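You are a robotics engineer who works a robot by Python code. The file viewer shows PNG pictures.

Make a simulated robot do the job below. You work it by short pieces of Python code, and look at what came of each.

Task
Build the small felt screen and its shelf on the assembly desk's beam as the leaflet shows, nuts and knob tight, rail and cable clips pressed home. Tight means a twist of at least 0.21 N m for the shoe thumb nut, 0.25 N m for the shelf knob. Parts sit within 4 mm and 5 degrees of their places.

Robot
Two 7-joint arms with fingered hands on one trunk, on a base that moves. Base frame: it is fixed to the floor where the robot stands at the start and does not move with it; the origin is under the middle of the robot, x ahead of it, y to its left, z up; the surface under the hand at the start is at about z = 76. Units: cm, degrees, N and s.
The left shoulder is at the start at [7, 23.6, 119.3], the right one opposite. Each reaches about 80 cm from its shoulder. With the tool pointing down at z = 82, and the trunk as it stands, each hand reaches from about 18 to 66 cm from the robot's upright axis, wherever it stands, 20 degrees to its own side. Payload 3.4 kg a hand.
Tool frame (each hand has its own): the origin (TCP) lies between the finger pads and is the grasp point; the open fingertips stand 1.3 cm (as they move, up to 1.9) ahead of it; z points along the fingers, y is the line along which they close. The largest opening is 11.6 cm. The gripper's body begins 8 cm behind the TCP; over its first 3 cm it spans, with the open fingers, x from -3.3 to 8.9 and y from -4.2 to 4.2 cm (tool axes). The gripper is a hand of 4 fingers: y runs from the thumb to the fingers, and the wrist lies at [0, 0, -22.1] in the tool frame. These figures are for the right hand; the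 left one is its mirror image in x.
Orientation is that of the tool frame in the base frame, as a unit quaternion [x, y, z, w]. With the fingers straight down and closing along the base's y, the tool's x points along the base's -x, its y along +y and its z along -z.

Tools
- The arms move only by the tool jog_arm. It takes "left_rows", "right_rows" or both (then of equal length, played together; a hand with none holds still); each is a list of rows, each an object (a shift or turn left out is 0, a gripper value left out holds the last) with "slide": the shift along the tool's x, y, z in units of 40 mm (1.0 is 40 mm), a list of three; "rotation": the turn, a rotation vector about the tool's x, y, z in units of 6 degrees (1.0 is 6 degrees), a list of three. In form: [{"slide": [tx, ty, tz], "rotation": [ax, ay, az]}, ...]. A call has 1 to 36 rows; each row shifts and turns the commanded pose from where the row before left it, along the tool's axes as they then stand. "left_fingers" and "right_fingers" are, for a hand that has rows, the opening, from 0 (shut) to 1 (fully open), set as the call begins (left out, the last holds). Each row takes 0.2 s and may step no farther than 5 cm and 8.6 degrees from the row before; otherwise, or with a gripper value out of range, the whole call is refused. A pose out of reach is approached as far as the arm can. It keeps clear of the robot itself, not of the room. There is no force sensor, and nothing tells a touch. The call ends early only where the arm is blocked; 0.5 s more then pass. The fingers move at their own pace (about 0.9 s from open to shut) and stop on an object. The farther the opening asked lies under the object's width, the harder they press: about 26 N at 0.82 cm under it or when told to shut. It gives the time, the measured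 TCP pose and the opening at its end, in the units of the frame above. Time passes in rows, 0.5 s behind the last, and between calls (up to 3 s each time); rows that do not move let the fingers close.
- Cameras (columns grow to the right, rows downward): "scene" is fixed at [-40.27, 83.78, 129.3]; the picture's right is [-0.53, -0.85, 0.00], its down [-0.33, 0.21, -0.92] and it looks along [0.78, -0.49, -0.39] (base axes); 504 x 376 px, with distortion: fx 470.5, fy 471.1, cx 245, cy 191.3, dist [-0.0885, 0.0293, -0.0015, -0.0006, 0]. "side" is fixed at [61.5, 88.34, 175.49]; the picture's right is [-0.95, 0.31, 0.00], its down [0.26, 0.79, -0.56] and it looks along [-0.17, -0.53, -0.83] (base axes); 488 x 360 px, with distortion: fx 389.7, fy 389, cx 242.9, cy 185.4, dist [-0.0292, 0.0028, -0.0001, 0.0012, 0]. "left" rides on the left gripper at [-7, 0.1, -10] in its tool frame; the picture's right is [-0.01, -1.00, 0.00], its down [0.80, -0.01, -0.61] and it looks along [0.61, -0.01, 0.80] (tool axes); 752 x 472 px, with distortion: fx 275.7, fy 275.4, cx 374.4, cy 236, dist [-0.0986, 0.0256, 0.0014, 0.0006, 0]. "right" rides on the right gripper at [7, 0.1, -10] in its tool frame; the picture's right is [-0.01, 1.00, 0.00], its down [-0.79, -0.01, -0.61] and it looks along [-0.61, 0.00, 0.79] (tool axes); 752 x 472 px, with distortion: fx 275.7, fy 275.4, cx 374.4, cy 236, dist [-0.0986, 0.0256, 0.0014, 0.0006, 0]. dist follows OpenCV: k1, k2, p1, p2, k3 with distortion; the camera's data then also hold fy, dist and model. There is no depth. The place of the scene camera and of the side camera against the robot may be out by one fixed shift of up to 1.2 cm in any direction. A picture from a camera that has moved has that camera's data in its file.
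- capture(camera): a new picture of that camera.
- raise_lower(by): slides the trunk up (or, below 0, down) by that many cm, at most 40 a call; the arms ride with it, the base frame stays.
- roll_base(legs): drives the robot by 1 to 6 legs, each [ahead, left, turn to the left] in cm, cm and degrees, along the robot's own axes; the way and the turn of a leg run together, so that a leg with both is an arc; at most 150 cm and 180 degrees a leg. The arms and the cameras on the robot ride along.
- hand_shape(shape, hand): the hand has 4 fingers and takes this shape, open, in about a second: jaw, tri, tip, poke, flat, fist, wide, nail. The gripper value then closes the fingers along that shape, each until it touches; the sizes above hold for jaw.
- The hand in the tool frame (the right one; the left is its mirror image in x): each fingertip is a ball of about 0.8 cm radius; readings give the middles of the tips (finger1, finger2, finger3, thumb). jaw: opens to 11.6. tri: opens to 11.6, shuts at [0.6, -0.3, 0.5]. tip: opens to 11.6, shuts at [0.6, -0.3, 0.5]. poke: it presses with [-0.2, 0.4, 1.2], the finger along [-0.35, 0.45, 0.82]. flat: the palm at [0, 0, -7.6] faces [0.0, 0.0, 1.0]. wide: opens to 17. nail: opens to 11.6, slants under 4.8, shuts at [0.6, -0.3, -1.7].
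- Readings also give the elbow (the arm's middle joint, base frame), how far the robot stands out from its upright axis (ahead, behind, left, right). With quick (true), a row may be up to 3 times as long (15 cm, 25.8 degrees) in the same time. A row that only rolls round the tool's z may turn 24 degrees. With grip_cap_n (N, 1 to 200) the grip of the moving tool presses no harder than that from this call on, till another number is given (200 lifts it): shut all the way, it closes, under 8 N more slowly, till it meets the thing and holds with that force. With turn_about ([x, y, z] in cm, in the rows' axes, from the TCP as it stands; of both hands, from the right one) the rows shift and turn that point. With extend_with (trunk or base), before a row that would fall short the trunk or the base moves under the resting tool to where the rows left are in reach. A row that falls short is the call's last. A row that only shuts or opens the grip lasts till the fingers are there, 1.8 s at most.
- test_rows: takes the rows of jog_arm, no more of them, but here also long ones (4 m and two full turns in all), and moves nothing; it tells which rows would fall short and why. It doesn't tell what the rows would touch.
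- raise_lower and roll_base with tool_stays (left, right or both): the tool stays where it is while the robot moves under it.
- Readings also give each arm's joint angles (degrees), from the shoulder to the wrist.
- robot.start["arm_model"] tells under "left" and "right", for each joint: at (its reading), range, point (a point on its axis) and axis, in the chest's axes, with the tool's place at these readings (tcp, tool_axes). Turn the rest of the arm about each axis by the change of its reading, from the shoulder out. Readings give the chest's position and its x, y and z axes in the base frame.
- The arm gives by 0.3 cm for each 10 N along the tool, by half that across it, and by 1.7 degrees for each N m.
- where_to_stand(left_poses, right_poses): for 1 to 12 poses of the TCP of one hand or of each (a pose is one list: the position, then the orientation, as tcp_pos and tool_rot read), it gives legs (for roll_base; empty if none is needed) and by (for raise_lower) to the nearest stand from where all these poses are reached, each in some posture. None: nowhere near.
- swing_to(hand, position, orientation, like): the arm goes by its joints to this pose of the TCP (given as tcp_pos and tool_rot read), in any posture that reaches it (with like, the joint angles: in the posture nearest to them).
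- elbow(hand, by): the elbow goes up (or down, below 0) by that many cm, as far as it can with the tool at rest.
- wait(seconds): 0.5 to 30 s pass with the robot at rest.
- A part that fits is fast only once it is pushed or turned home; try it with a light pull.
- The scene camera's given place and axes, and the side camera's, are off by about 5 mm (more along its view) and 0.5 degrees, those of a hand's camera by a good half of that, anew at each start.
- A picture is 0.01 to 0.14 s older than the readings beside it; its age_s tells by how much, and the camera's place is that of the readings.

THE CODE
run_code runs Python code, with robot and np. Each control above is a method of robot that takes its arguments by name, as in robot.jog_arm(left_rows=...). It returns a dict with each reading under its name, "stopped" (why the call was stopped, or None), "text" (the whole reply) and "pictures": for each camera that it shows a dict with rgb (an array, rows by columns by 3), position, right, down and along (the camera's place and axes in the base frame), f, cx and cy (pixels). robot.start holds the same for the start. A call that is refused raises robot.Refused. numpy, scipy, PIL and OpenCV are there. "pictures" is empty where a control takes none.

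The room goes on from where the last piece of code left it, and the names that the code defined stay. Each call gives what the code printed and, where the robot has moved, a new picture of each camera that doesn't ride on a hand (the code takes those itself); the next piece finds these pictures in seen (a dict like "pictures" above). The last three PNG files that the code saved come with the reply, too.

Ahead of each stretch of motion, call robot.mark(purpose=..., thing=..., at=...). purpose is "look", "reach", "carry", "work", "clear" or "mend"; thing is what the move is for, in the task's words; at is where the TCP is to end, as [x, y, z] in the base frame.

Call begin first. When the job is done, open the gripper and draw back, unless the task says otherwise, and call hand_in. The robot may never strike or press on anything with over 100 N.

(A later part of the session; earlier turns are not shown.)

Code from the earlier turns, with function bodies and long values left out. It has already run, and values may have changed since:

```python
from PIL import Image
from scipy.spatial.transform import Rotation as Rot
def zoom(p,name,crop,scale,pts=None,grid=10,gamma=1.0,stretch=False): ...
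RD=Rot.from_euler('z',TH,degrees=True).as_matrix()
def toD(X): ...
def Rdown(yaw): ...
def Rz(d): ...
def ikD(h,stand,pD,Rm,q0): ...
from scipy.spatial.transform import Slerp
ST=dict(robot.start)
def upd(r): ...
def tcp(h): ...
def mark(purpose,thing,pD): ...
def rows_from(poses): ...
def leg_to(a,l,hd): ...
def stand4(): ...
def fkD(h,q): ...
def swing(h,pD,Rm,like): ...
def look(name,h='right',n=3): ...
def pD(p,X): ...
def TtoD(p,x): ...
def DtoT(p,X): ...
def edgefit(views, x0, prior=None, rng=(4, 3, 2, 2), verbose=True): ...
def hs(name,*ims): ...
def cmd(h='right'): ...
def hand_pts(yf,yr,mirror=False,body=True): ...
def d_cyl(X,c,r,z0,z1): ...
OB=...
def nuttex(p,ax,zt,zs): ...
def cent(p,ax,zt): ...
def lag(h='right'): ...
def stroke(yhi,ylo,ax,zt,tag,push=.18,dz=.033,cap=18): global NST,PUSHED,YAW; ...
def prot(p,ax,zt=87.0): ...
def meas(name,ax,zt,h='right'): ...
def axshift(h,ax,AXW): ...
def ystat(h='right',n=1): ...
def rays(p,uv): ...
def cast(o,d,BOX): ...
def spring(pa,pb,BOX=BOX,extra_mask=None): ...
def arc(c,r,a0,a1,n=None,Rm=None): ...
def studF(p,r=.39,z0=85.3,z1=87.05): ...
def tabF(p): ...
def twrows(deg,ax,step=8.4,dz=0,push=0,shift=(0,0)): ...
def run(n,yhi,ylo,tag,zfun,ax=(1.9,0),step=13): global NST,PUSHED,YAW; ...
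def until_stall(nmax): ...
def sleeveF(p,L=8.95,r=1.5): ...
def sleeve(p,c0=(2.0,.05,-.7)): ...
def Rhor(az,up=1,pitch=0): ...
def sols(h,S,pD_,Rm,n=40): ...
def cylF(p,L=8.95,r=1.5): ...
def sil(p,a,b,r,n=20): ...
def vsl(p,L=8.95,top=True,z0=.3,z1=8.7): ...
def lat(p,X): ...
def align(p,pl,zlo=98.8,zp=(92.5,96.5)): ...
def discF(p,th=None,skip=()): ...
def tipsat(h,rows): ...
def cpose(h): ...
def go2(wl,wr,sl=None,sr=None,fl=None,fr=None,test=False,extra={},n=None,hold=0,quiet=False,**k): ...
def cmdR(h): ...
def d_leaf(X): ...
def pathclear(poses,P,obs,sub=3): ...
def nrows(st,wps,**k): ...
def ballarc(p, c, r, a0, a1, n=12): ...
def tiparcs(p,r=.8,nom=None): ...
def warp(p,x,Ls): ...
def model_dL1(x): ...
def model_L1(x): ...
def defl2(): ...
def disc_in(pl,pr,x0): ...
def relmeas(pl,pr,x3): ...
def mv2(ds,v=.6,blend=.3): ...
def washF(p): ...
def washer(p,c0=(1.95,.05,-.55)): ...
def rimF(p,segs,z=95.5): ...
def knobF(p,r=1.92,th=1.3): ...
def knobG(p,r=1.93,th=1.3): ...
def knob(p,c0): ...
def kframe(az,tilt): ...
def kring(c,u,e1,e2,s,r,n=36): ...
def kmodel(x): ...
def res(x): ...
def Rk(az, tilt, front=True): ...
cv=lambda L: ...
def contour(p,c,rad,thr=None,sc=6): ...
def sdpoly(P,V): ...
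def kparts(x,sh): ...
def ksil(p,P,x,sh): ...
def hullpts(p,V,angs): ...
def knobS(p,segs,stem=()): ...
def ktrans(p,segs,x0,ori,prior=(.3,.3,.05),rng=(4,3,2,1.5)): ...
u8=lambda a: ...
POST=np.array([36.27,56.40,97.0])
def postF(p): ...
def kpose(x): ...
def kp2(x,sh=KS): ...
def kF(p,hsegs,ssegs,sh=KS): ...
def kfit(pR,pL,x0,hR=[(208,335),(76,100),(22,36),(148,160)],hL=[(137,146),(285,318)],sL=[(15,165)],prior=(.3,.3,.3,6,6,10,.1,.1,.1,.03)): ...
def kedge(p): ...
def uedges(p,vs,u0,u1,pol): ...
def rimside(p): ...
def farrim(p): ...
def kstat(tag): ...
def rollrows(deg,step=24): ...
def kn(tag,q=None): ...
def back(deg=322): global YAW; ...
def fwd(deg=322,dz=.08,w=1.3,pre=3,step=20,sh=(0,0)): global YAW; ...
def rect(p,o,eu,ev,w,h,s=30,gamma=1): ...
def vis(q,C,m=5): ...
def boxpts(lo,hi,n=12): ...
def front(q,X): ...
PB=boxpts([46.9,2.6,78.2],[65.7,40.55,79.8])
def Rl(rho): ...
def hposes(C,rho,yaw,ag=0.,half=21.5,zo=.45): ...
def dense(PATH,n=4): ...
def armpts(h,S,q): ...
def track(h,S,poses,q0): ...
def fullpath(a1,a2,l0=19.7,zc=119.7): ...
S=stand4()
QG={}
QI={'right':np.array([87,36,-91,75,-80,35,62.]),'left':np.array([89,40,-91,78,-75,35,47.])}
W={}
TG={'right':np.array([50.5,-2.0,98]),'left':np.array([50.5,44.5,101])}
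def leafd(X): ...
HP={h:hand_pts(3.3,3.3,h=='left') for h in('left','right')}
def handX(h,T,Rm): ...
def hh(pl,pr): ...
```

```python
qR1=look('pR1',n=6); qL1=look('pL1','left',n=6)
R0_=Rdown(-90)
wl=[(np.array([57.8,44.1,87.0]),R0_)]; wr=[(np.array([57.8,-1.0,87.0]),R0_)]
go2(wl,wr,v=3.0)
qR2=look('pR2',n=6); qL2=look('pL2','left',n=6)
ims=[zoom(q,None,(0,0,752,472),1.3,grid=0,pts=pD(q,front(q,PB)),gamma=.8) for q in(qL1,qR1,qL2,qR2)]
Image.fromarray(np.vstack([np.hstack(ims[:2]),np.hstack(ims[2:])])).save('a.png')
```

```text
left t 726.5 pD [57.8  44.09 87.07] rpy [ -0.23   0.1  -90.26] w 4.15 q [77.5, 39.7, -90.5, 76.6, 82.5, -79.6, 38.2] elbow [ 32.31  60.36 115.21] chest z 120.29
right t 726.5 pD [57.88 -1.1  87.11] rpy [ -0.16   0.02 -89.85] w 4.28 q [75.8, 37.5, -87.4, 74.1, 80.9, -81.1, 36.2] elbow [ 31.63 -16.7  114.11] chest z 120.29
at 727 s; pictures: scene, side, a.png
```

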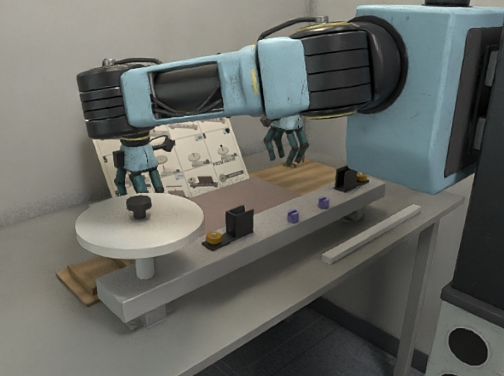

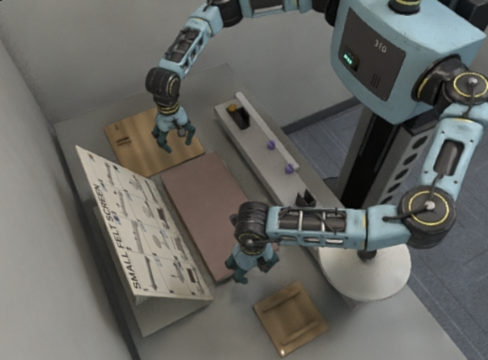

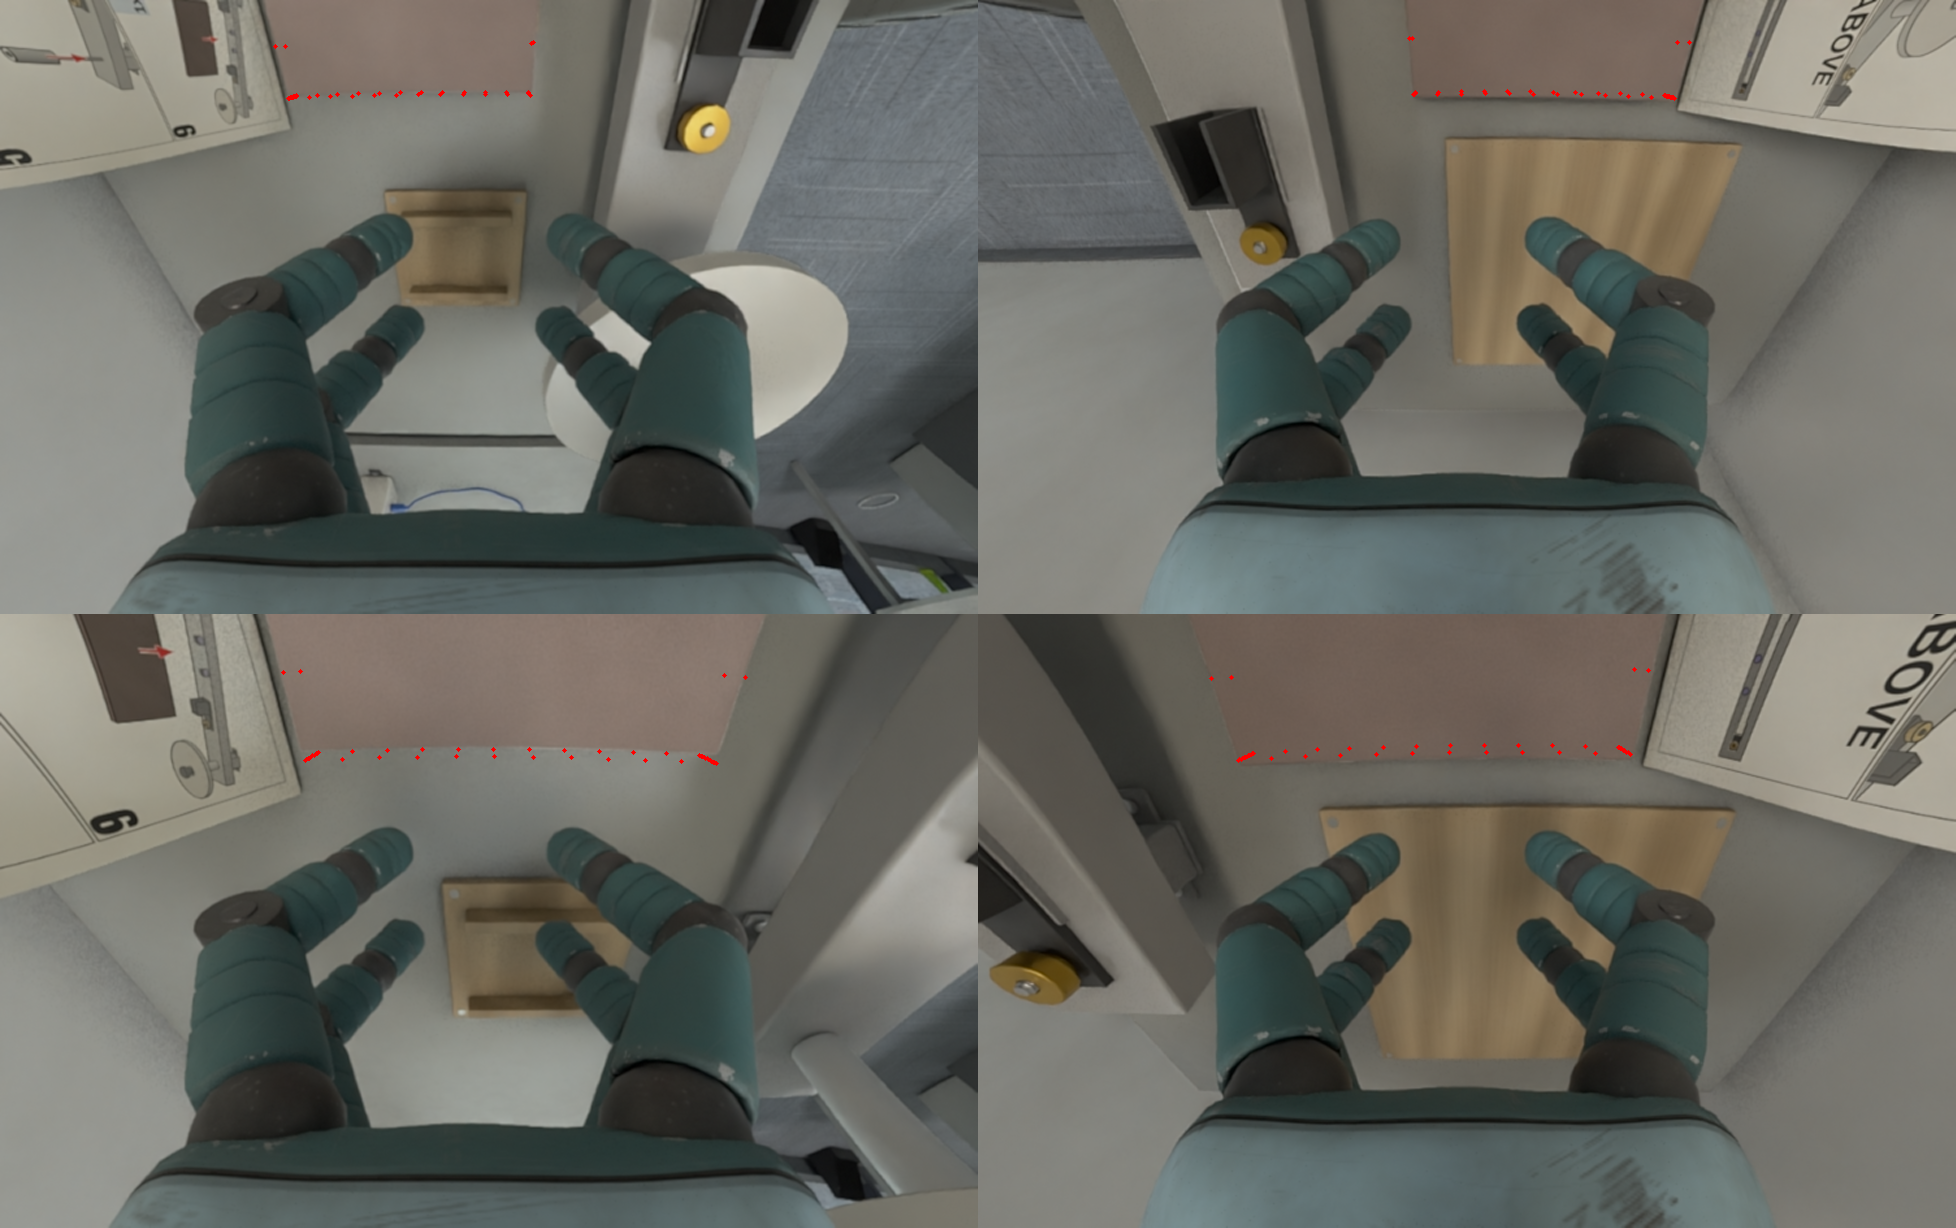

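```python
def chroma(q):
    r=dict(q); im=q['rgb'].astype(float); c=(im[...,0]-im[...,1])/(im.mean(2)+10)*600+40; r['rgb']=np.repeat(c[...,None],3,2); return r
def inimg(q,X,m=6):
    uv=pD(q,X); return X[(uv[:,0]>m)&(uv[:,0]<752-m)&(uv[:,1]>m)&(uv[:,1]<472-m)]
def endF(sg,depth,n=14):
    # x: a_mid,l_end,z_top,yaw,width ; sg=+1 left end
    def f(x):
        Q=Rz(x[3]); c=np.array([x[0],x[1],x[2]]); w=x[4]/2
        L=[np.linspace([-w+.5,0,0],[w-.5,0,0],40),np.linspace([-w,-sg*.4,0],[-w,-sg*depth,0],n),np.linspace([w,-sg*.4,0],[w,-sg*depth,0],n)]
        return [c+l@Q.T for l in L]
    return f
FE={}
for nm,sg,qs,l0 in(('L',1,(qL1,qL2),40.15),('R',-1,(qR1,qR2),2.25)):
    x=edgefit([(chroma(qs[0]),endF(sg,5)),(chroma(qs[1]),endF(sg,4.5))],[56.3,l0,79.8,0,19],prior=[1,1,.5,2,.3],rng=(5,4,3,2)); FE[nm]=x
    x=edgefit([(chroma(qs[1]),endF(sg,4.5))],[56.3,l0,79.8,0,19],prior=[1,1,.5,2,.001],rng=(5,4,3,2))
    x=edgefit([(chroma(qs[0]),endF(sg,5))],[56.3,l0,79.8,0,19],prior=[1,1,.5,2,.001],rng=(5,4,3,2))
ims=[zoom(q,None,(140,0,620,140),4,grid=0,pts=pD(q,np.vstack(endF(sg,4.5)(FE[nm]))),gamma=.8) for q,sg,nm in((qL2,1,'L'),(qR2,-1,'R'))]
Image.fromarray(np.vstack(ims)).save('a.png')
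```

```text
fit [56.706, 40.584, 77.449, 0.063, 20.453] sd [0.013, 0.011, 0.06, 0.034, 0.043] med px 0.12
fit [56.39, 40.158, 79.631, 0.048, 19.0] sd [0.005, 0.004, 0.008, 0.039, 0.001] med px 0.01
fit [56.237, 40.373, 79.67, 0.063, 19.0] sd [0.012, 0.007, 0.03, 0.064, 0.001] med px 0.12
fit [56.366, 2.33, 79.791, -0.0, 18.978] sd [0.005, 0.006, 0.025, 0.04, 0.025] med px 0.13
fit [56.373, 2.319, 79.781, -0.042, 19.0] sd [0.005, 0.005, 0.009, 0.043, 0.001] med px 0.12
fit [56.364, 2.342, 79.7, 0.106, 19.0] sd [0.01, 0.007, 0.024, 0.072, 0.001] med px 0.13
at 727 s; pictures: a.png
```

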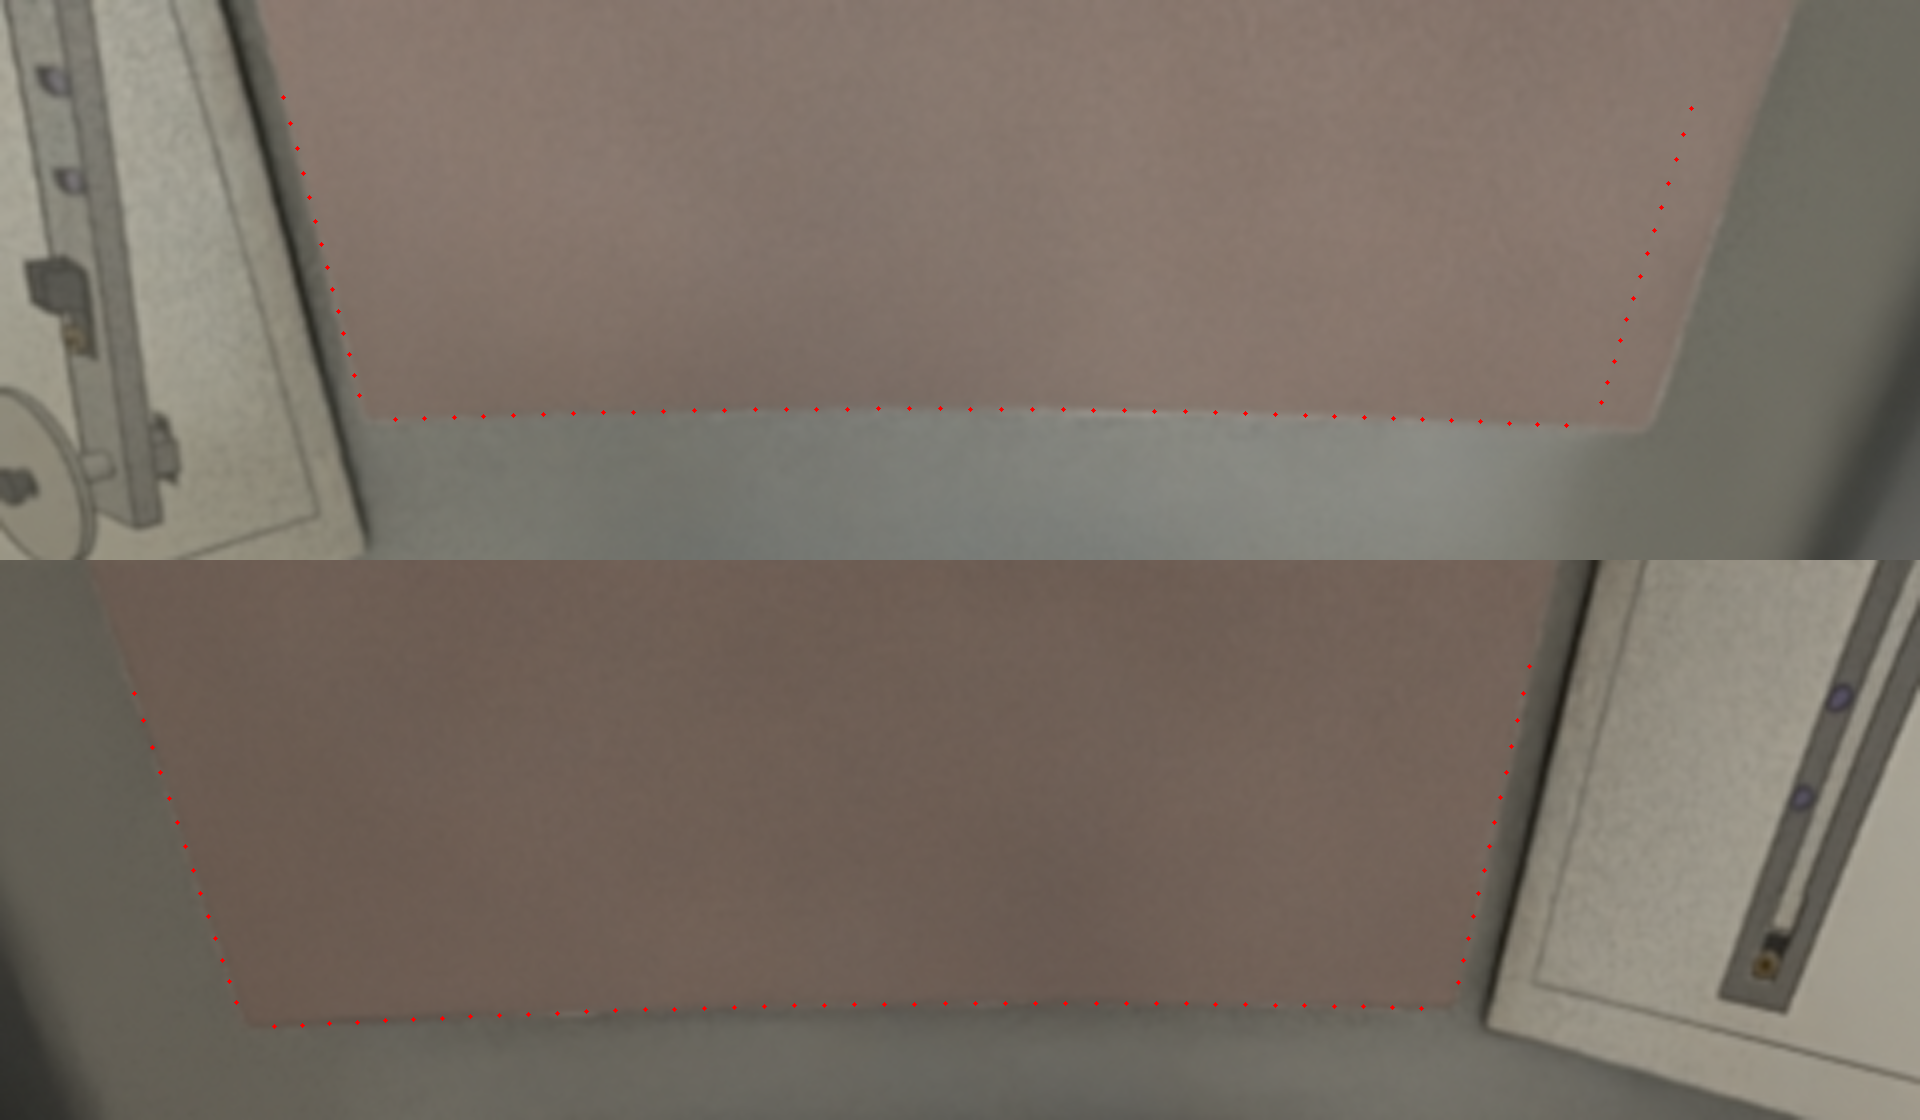

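```python
wl=[(np.array([57.9,43.7,79.15]),R0_)]; wr=[(np.array([57.9,-1.17,79.15]),R0_)]
mark('reach','felt panel',wr[0][0])
go2(wl,wr,v=2.0)
qR3=look('pR3',n=6); qL3=look('pL3','left',n=6)
for nm,sg,q,l0 in(('L',1,qL3,40.15),('R',-1,qR3,2.33)):
    x=edgefit([(chroma(q),endF(sg,3.5))],[56.37,l0,79.75,0,19],prior=[1,1,.5,2,.001],rng=(8,6,4,3,2)); FE[nm]=x; print(nm,'end mid in tool',DtoT(q,x[:3]))
ims=[zoom(q,None,(0,0,752,472),1.3,grid=0,pts=pD(q,np.vstack(endF(sg,3.5)(FE[nm]))),gamma=.8) for q,sg,nm in((qL3,1,'L'),(qR3,-1,'R'))]
hs('a.png',*ims); print(ST['left_fingertips'],ST['right_fingertips']); print(tcp('left')[0]-cmd('left'),tcp('right')[0]-cmd('right'))
```

```text
left t 728.3 pD [57.94 43.6  79.22] rpy [ -0.09  -0.07 -90.17] w 4.15 q [69.5, 33.9, -91.5, 66.6, 79.0, -71.4, 35.2] elbow [ 32.64  57.99 111.48] chest z 120.29
right t 728.3 pD [57.94 -1.14 79.26] rpy [ -0.16   0.02 -89.85] w 4.28 q [68.0, 32.3, -88.4, 64.2, 77.4, -72.8, 32.6] elbow [ 31.74 -14.3  111.03] chest z 120.29
fit [56.36, 40.125, 79.826, 0.122, 19.0] sd [0.004, 0.003, 0.003, 0.03, 0.001] med px 0.12
L end mid in tool [-3.28 -1.58 -0.6 ]
fit [56.245, 2.339, 79.887, -0.026, 19.0] sd [0.003, 0.003, 0.003, 0.029, 0.001] med px 0.01
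R end mid in tool [ 3.45 -1.59 -0.63]
[[-1.92, 2.93, 0.43], [1.93, 2.92, 0.5], [1.89, -2.83, 0.54], [-1.95, -2.87, 0.47]] [[1.96, 2.91, 0.5], [-1.87, 2.79, 0.41], [-1.9, -2.78, 0.51], [1.93, -2.94, 0.39]]
[ 0.1  -0.1   0.11] [-0.    0.04  0.06]
at 728 s; pictures: scene, side, a.png
```

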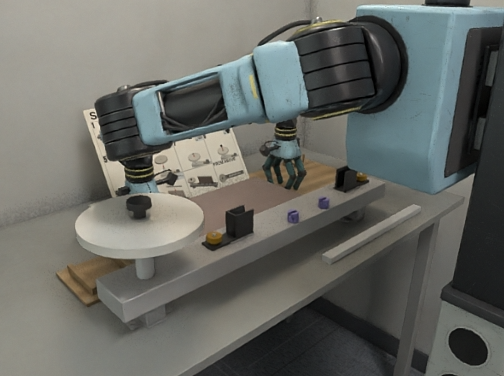

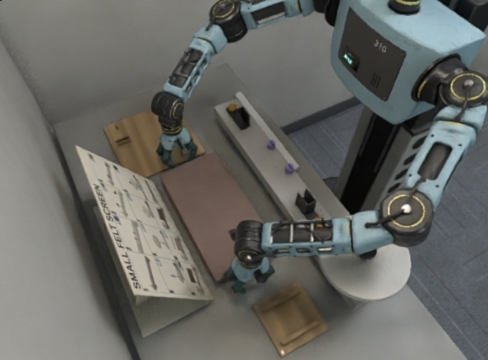

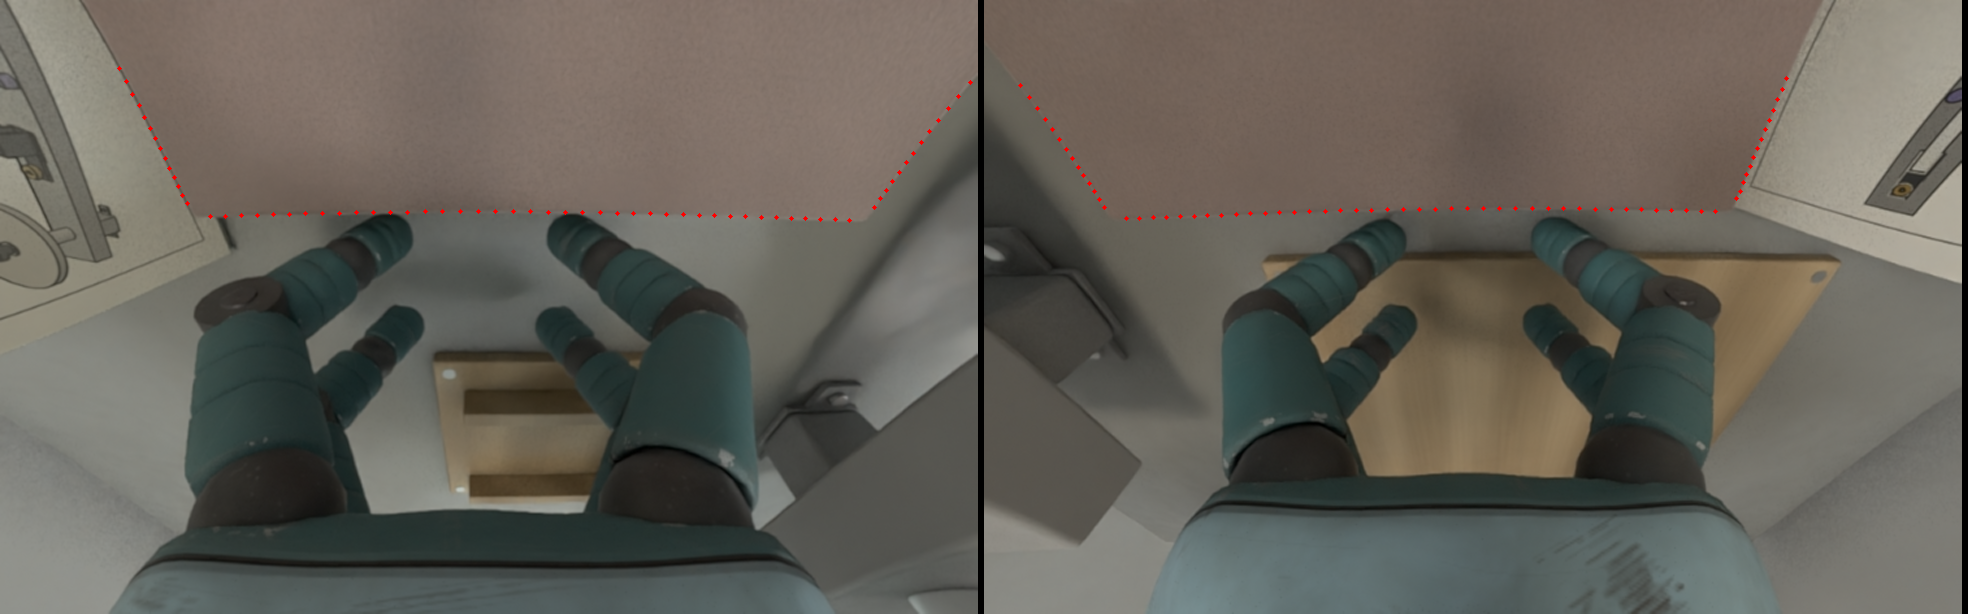

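```python
sl=cpose('left'); sr=cpose('right'); Y=np.array([0,1.,0])
wl=[(sl[0]-Y*.5,sl[1]),(sl[0]-Y*1.6,sl[1])]; wr=[(sr[0]+Y*.66,sr[1]),(sr[0]+Y*1.76,sr[1])]
mark('reach','felt panel',wr[-1][0])
go2(wl,wr,sl,sr,v=.35,blend=.1,quiet=True)
def pend(q,sg,x0,depth=3.0,rng=(8,6,4,3,2),width=19):
    # panel end in the tool frame: x0=(x,y,z of the top face's end middle, turn about z, turn about x)
    def f(x):
        Q=Rot.from_euler('zx',[x[3],x[4]],degrees=True).as_matrix(); w=width/2; d=-sg
        L=[np.linspace([0,-w+.5,0],[0,w-.5,0],50),np.linspace([d*.3,-w,0],[d*depth,-w,0],14),np.linspace([d*.3,w,0],[d*depth,w,0],14)]
        return [TtoD(q,x[:3]+l@Q.T) for l in L]
    x=edgefit([(chroma(q),f)],x0,prior=[1,1,.5,2,2],rng=rng,verbose=False); return x,f(x)
PE={'left':np.array([-2.5,-1.58,-.6,0,0]),'right':np.array([2.5,-1.59,-.63,0,0])}
def pstat(tag,pic=True):
    qs={}; ims=[]
    for h,sg in(('left',1),('right',-1)):
        q=look(tag+h[0].upper(),h,n=5); qs[h]=q; x,cs=pend(q,sg,PE[h]); PE[h]=x; t,Rm=tcp(h)
        print(h,'panel in tool',np.round(x,2),'tcp',t,'tcp-cmd',t-cmd(h),'tips x',[v[0] for v in ST[h+'_fingertips']],'elbow',toD(ST[h+'_elbow']))
        ims.append(zoom(q,None,(0,0,752,472),1.3,grid=0,pts=pD(q,np.vstack(cs))[::2],gamma=.8))
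    if pic: hs('a.png',*ims)
    return qs
print(pend(qL3,1,[-3.28,-1.58,-.6,0,0])[0],pend(qR3,-1,[3.45,-1.59,-.63,0,0])[0])
qs=pstat('p4')
```

```text
[-3.28 -1.61 -0.61 -0.27 -0.25] [ 3.45 -1.6  -0.63  0.2  -0.28]
left panel in tool [-2.48 -1.57 -0.62  0.16  0.01] tcp [57.95 42.82 79.22] tcp-cmd [0.1  0.77 0.12] tips x [-1.98, 1.93, 1.89, -1.73] elbow [ 32.42  57.75 111.52]
right panel in tool [ 2.42 -1.51 -0.66 -0.13 -0.25] tcp [57.97 -0.01 79.29] tcp-cmd [ 0.03 -0.58  0.1 ] tips x [1.96, -1.87, -1.9, 1.85] elbow [ 32.11 -13.95 110.92]
at 731 s; pictures: scene, side, a.png
```

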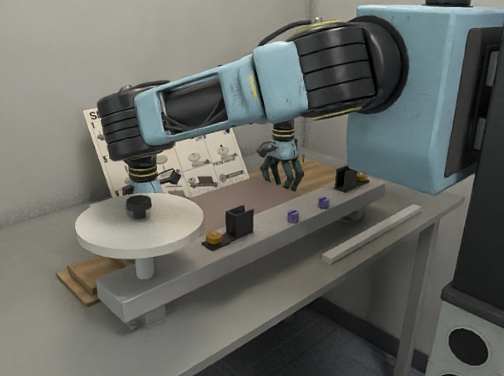

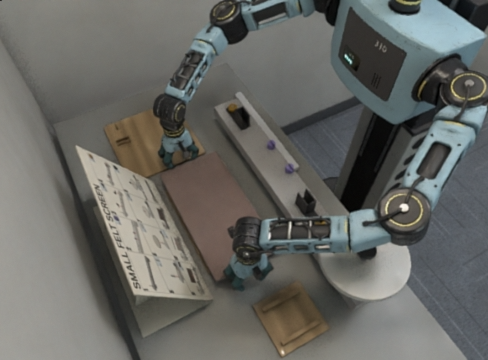

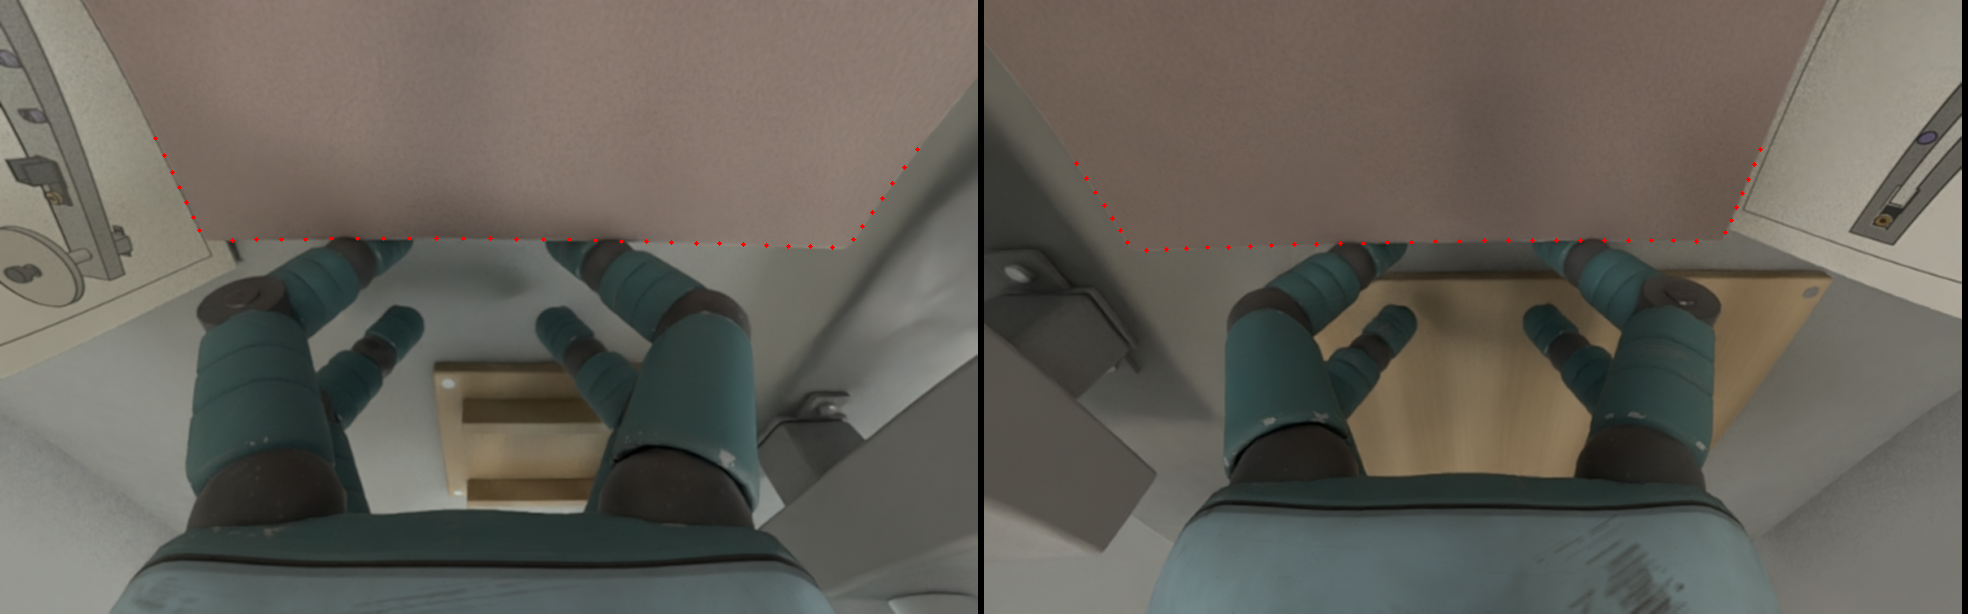

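```python
mark('carry','felt panel',[36.3,-3.6,103.3])
mv2([[0,0,4]],v=1.0)
qs=pstat('p5')
```

```text
left panel in tool [-2.49 -1.59 -0.54  0.13 -0.36] tcp [57.93 42.81 82.87] tcp-cmd [ 0.08  0.74 -0.23] tips x [-1.98, 1.93, 1.89, -1.78] elbow [ 32.68  58.47 112.68]
right panel in tool [ 2.42 -1.57 -0.7   0.4  -0.02] tcp [57.93 -0.1  82.9 ] tcp-cmd [ 0.01 -0.71 -0.31] tips x [1.88, -1.87, -1.9, 1.9] elbow [ 32.19 -15.41 112.98]
at 732 s; pictures: scene, side, a.png
```

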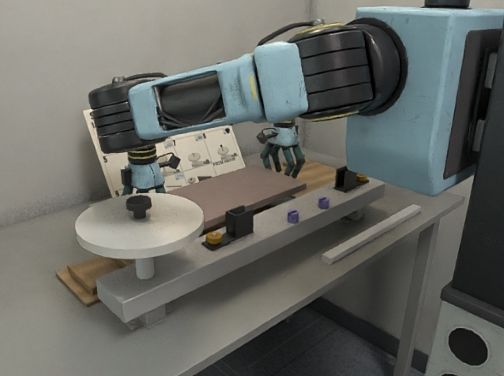

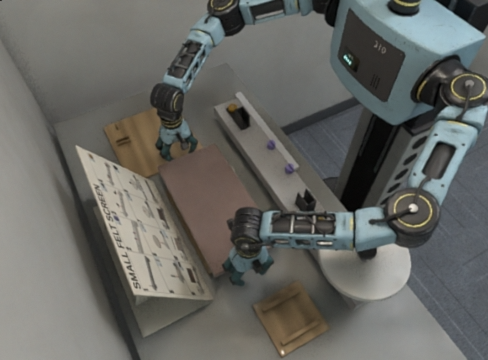

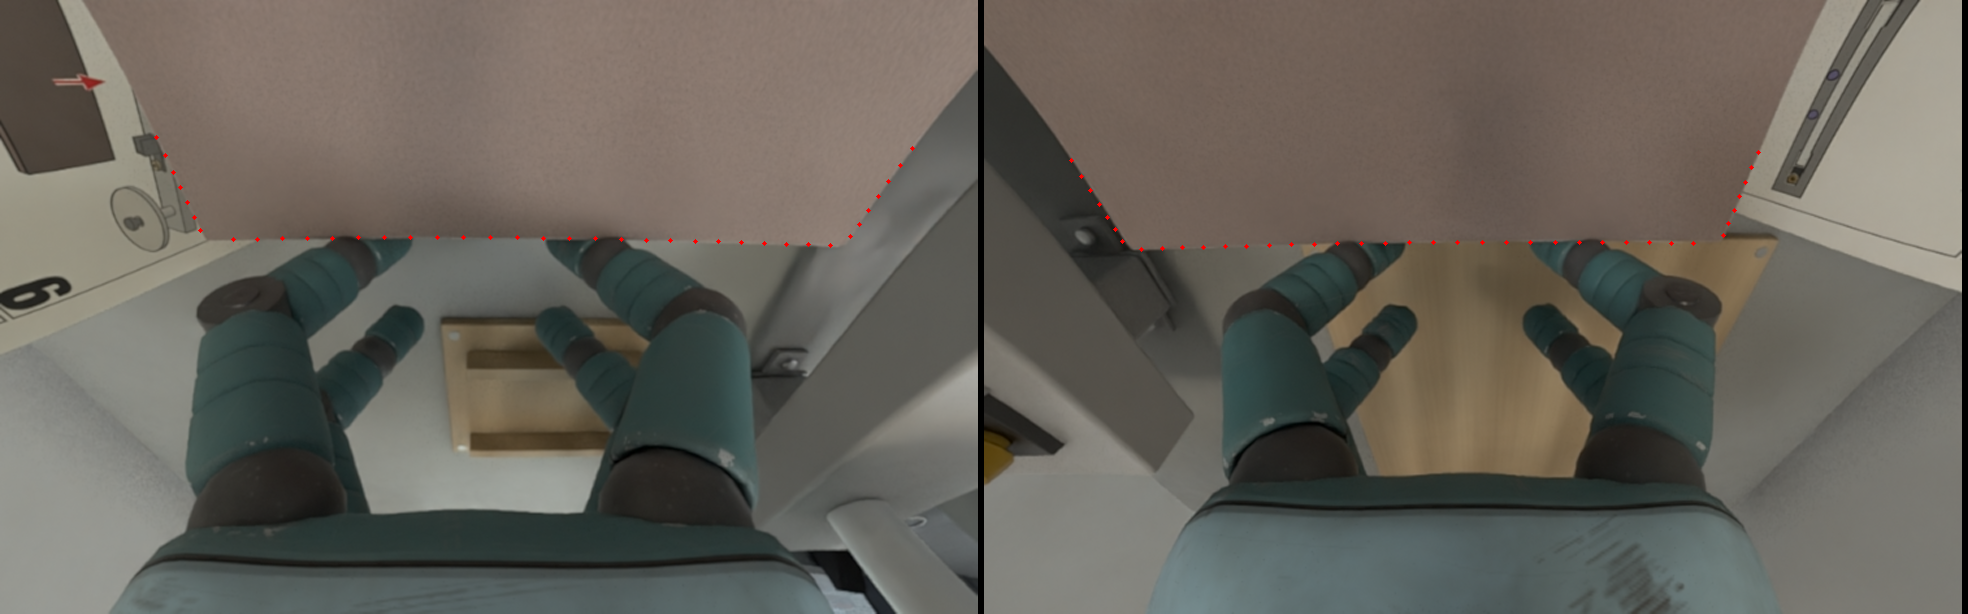

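```python
st=stand4(); leg=leg_to(st[0]-1.5,st[1]-3.4,st[2]); print(leg)
upd(robot.roll_base(legs=[leg])); print(stand4())
qs=pstat('p6')
```

```text
[-1.465855352345085, -3.414859892587287, 0.0]
(np.float64(1.0067564335335193), np.float64(17.956718561127445), np.float64(-1.07413589256862), 119.87)
left panel in tool [-2.5  -1.56 -0.56 -0.06 -0.26] tcp [56.48 39.38 82.96] tcp-cmd [ 0.13  0.79 -0.15] tips x [-1.98, 1.93, 1.89, -1.92] elbow [ 31.3   55.32 113.16]
right panel in tool [ 2.48 -1.9  -0.8  -1.08 -2.92] tcp [56.46 -3.65 83.04] tcp-cmd [ 0.11 -0.85 -0.17] tips x [1.94, -1.87, -1.9, 1.94] elbow [ 30.63 -18.55 112.98]
at 734 s; pictures: scene, side, a.png
```

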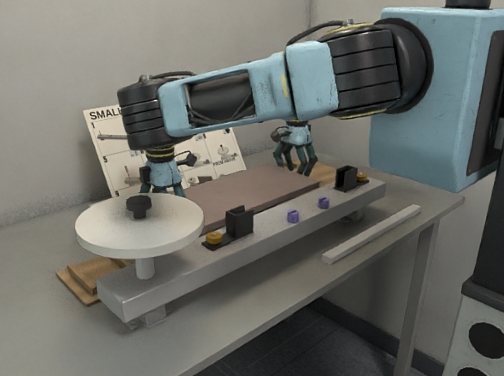

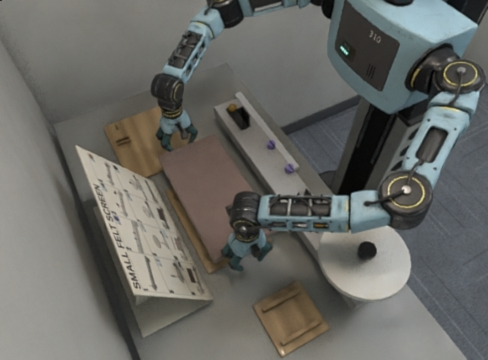

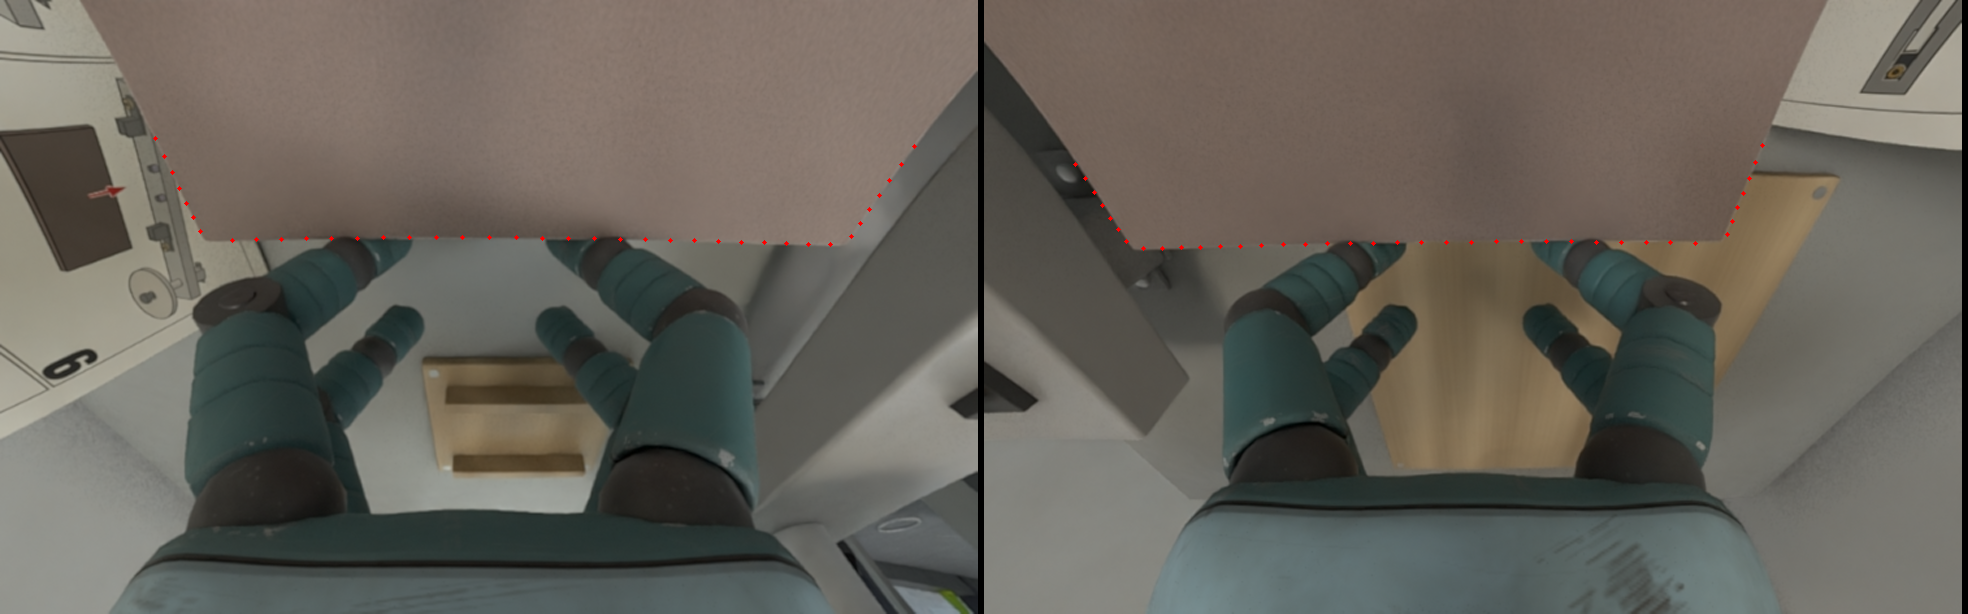

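```python
mv2([[0,0,14.5]],v=1.8)
print([ (toD(ST[h+'_elbow']),tcp(h)[0]-cmd(h)) for h in('left','right')])
st=stand4(); leg=leg_to(-20.5,st[1],st[2]); print(leg)
upd(robot.roll_base(legs=[leg])); print(stand4())
def both(q):
    r=dict(q); im=q['rgb'].astype(float); c=(im[...,0]-im[...,1])/(im.mean(2)+10)*600+40; d=(im[...,1]-im[...,2])/(im.mean(2)+10)*400+40; r['rgb']=np.stack([c,d,im.mean(2)],2); return r
def pend(q,sg,x0,depth=3.0,rng=(4,3,2,2),width=19):
    def f(x):
        Q=Rot.from_euler('zx',[x[3],x[4]],degrees=True).as_matrix(); w=width/2; d=-sg
        L=[np.linspace([0,-w+.5,0],[0,w-.5,0],50),np.linspace([d*.3,-w,0],[d*depth,-w,0],14),np.linspace([d*.3,w,0],[d*depth,w,0],14)]
        return [TtoD(q,x[:3]+l@Q.T) for l in L]
    x=edgefit([(both(q),f)],x0,prior=[1,1,.5,2,2],rng=rng,verbose=False); return x,f(x)
PE['right']=np.array([2.42,-1.57,-.68,0,0])
qs=pstat('p7')
```

```text
[(array([ 31.23,  57.  , 118.37]), array([0.04, 0.84, 0.01])), (array([ 30.84, -20.33, 118.59]), array([ 0.17, -0.7 , -0.06]))]
[-21.51469591662245, -0.4033877371272126, 0.0]
(np.float64(-21.071508253513667), np.float64(18.143074158535136), np.float64(-0.4741358925686203), 120.09)
left panel in tool [-2.47 -1.53 -0.52 -0.11 -0.1 ] tcp [34.41 39.55 97.6 ] tcp-cmd [ 0.03  0.79 -0.08] tips x [-1.96, 1.93, 1.89, -1.89] elbow [  9.34  56.83 118.76]
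right panel in tool [ 2.39 -1.52 -0.65 -0.19 -0.22] tcp [34.69 -3.38 97.72] tcp-cmd [ 0.03 -0.78  0.03] tips x [1.94, -1.87, -1.9, 1.83] elbow [  9.28 -20.28 118.55]
at 740 s; pictures: scene, side, a.png
```

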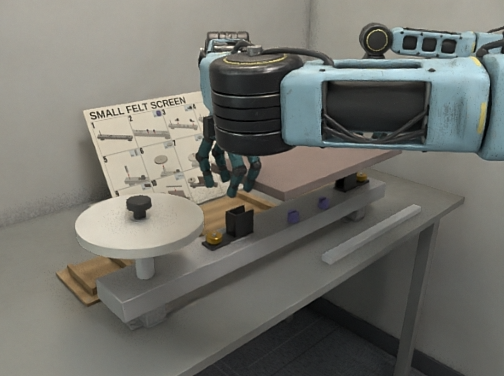

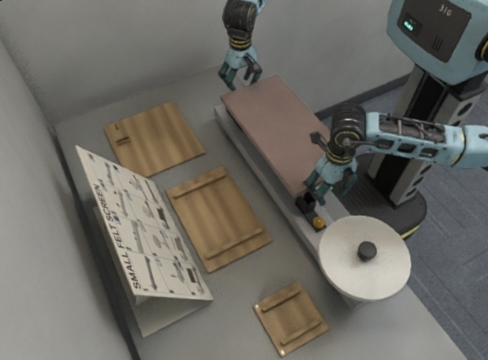

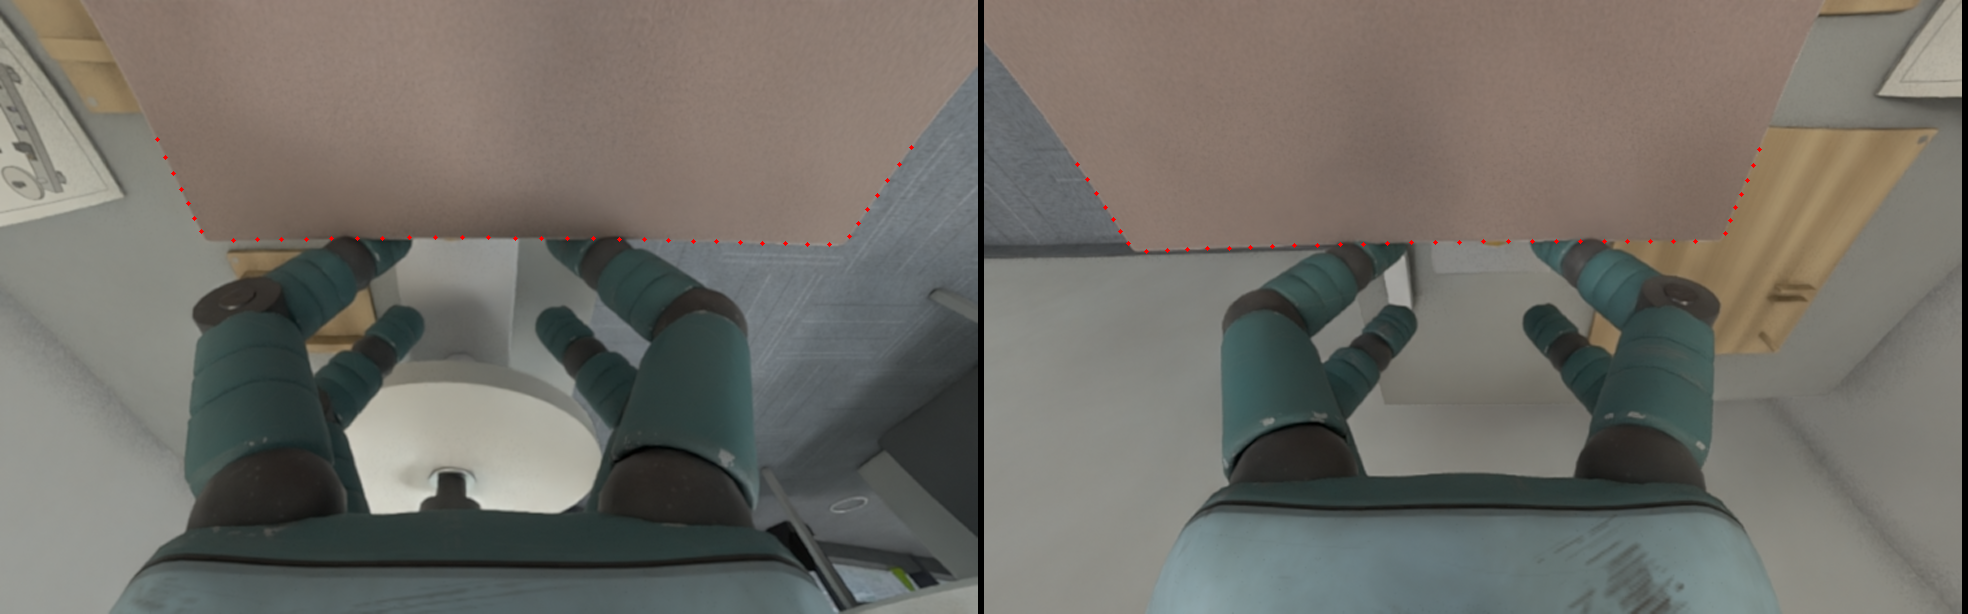

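```python
def panel_pose(qs):
    E={h:TtoD(qs[h],PE[h][:3])[0] for h in qs}; ey=E['left']-E['right']; Ln=np.linalg.norm(ey); ey/=Ln
    up=np.mean([toD(qs[h]['tool'][1]@Rot.from_euler('zx',PE[h][3:5],degrees=True).as_matrix()[:,1]) for h in qs],0); up-=ey*(up@ey); up/=np.linalg.norm(up)
    n=np.cross(up,ey)   # out of the face that looks at the cameras
    return (E['left']+E['right'])/2-.8*n,np.c_[up,ey,n],Ln
C0,F0,Ln=panel_pose(qs); print(C0,np.round(F0,3),Ln)
FT=np.c_[[0,0,1.],[0,1,0],[-1,0,0]]; CT=np.array([36.29,17.9,102.0])
def rigid(Cs,Fs,C0,F0,sl,sr):
    o=([],[])
    for C,F in zip(Cs,Fs):
        M=F@F0.T
        for k,s in enumerate((sl,sr)): o[k].append((C+M@(s[0]-C0),RD@M@RD.T@s[1]))
    return o
def run2(Cs,Fs,C0,F0,test=False,extra={}):
    sl=cpose('left'); sr=cpose('right'); L,R_=rigid(Cs,Fs,C0,F0,sl,sr); a=dict(left_rows=rows_from([sl]+L),right_rows=rows_from([sr]+R_))
    if test: print(robot.test_rows(**a)['text']); return L,R_
    r=upd(robot.jog_arm(**a,**extra)); return r
def ease(n):
    w=np.ones(n); w[0]=w[-1]=.3; w[1]=w[-2]=.65; return np.cumsum(w)/w.sum()
slp=Slerp([0,1],Rot.from_matrix(np.array([F0,FT])))
def turnpath(fs): return [C0+(CT-C0)*np.array([f,f,np.sin(f*np.pi/2)]) for f in fs],[slp(f).as_matrix() for f in fs]
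Cs,Fs=turnpath(ease(30)); L,R_=run2(Cs,Fs,C0,F0,test=True)
print('lowest corner',min((C+F@[-9.5,0,-.8])[2] for C,F in zip(Cs,Fs)))
print(pathclear(L,hand_pts(2.9,2.9,True),['shelf','knob','shoeL']))
for h,P_ in(('left',L),('right',R_)):
    tr=track(h,stand4(),P_,ST[h+'_joint angles']); print(h,[np.round(t[0]).astype(int).tolist() for t in tr[::7]],np.round(tr[-1][2]))
```

```text
[33.   17.95 97.39] [[ 1.   -0.01 -0.  ]
 [ 0.01  1.    0.  ]
 [ 0.   -0.    1.  ]] 37.845048168985926
every row is in reach
left fingertips at the last pose, as now bent (base frame): [[28.7, 43.1, 106.4], [28.1, 46.8, 106.4], [28.0, 46.8, 100.6], [28.8, 43.1, 100.6]]
right fingertips at the last pose, as now bent (base frame): [[36.1, 6.3, 106.5], [36.7, 2.5, 106.5], [36.8, 2.6, 100.7], [36.0, 6.2, 100.7]]
lowest corner 92.43499828695157
{'shelf': (5.28, 0), 'knob': (12.86, 0), 'shoeL': (6.15, 0)}
left [[85, 38, -83, 79, 85, -92, 41], [84, 50, -83, 102, 70, -80, 53], [81, 59, -85, 119, 44, -70, 68], [72, 64, -88, 127, 7, -65, 86], [62, 61, -92, 123, -32, -67, 105]] [ -0.  64. 113.]
right [[85, 36, -83, 76, 85, -92, 39], [85, 49, -83, 100, 70, -80, 52], [81, 58, -85, 118, 44, -69, 67], [72, 62, -88, 126, 7, -64, 85], [61, 61, -91, 123, -32, -65, 105]] [ -1. -28. 112.]
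at 740 s; pictures: scene, side
```

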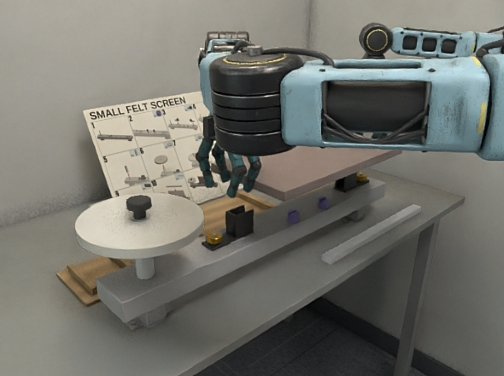

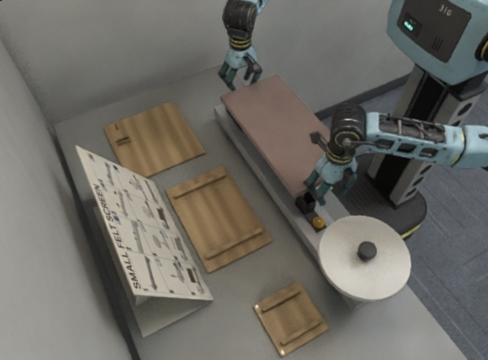

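```python
Cs,Fs=turnpath(ease(12)*.36); run2(Cs,Fs,C0,F0); Cm,Fm=Cs[-1],Fs[-1]
qs=pstat('p8'); print(ST['left_joint angles'],ST['right_joint angles'])
```

```text
left panel in tool [-2.45 -1.56 -0.5   0.02  0.03] tcp [ 35.41  39.46 100.76] tcp-cmd [ 0.21  0.72 -0.09] tips x [-1.96, 1.93, 1.89, -1.91] elbow [  4.31  62.61 118.16]
right panel in tool [ 2.42 -1.62 -0.63 -0.3  -0.43] tcp [ 35.44  -3.4  100.83] tcp-cmd [-0.01 -0.79 -0.14] tips x [1.94, -1.87, -1.9, 1.83] elbow [  3.76 -26.07 118.5 ]
[82.7, 56.4, -82.4, 112.3, 59.2, -75.7, 59.4] [82.8, 55.2, -82.4, 111.1, 59.4, -75.2, 58.0]
at 743 s; pictures: scene, side, a.png
```

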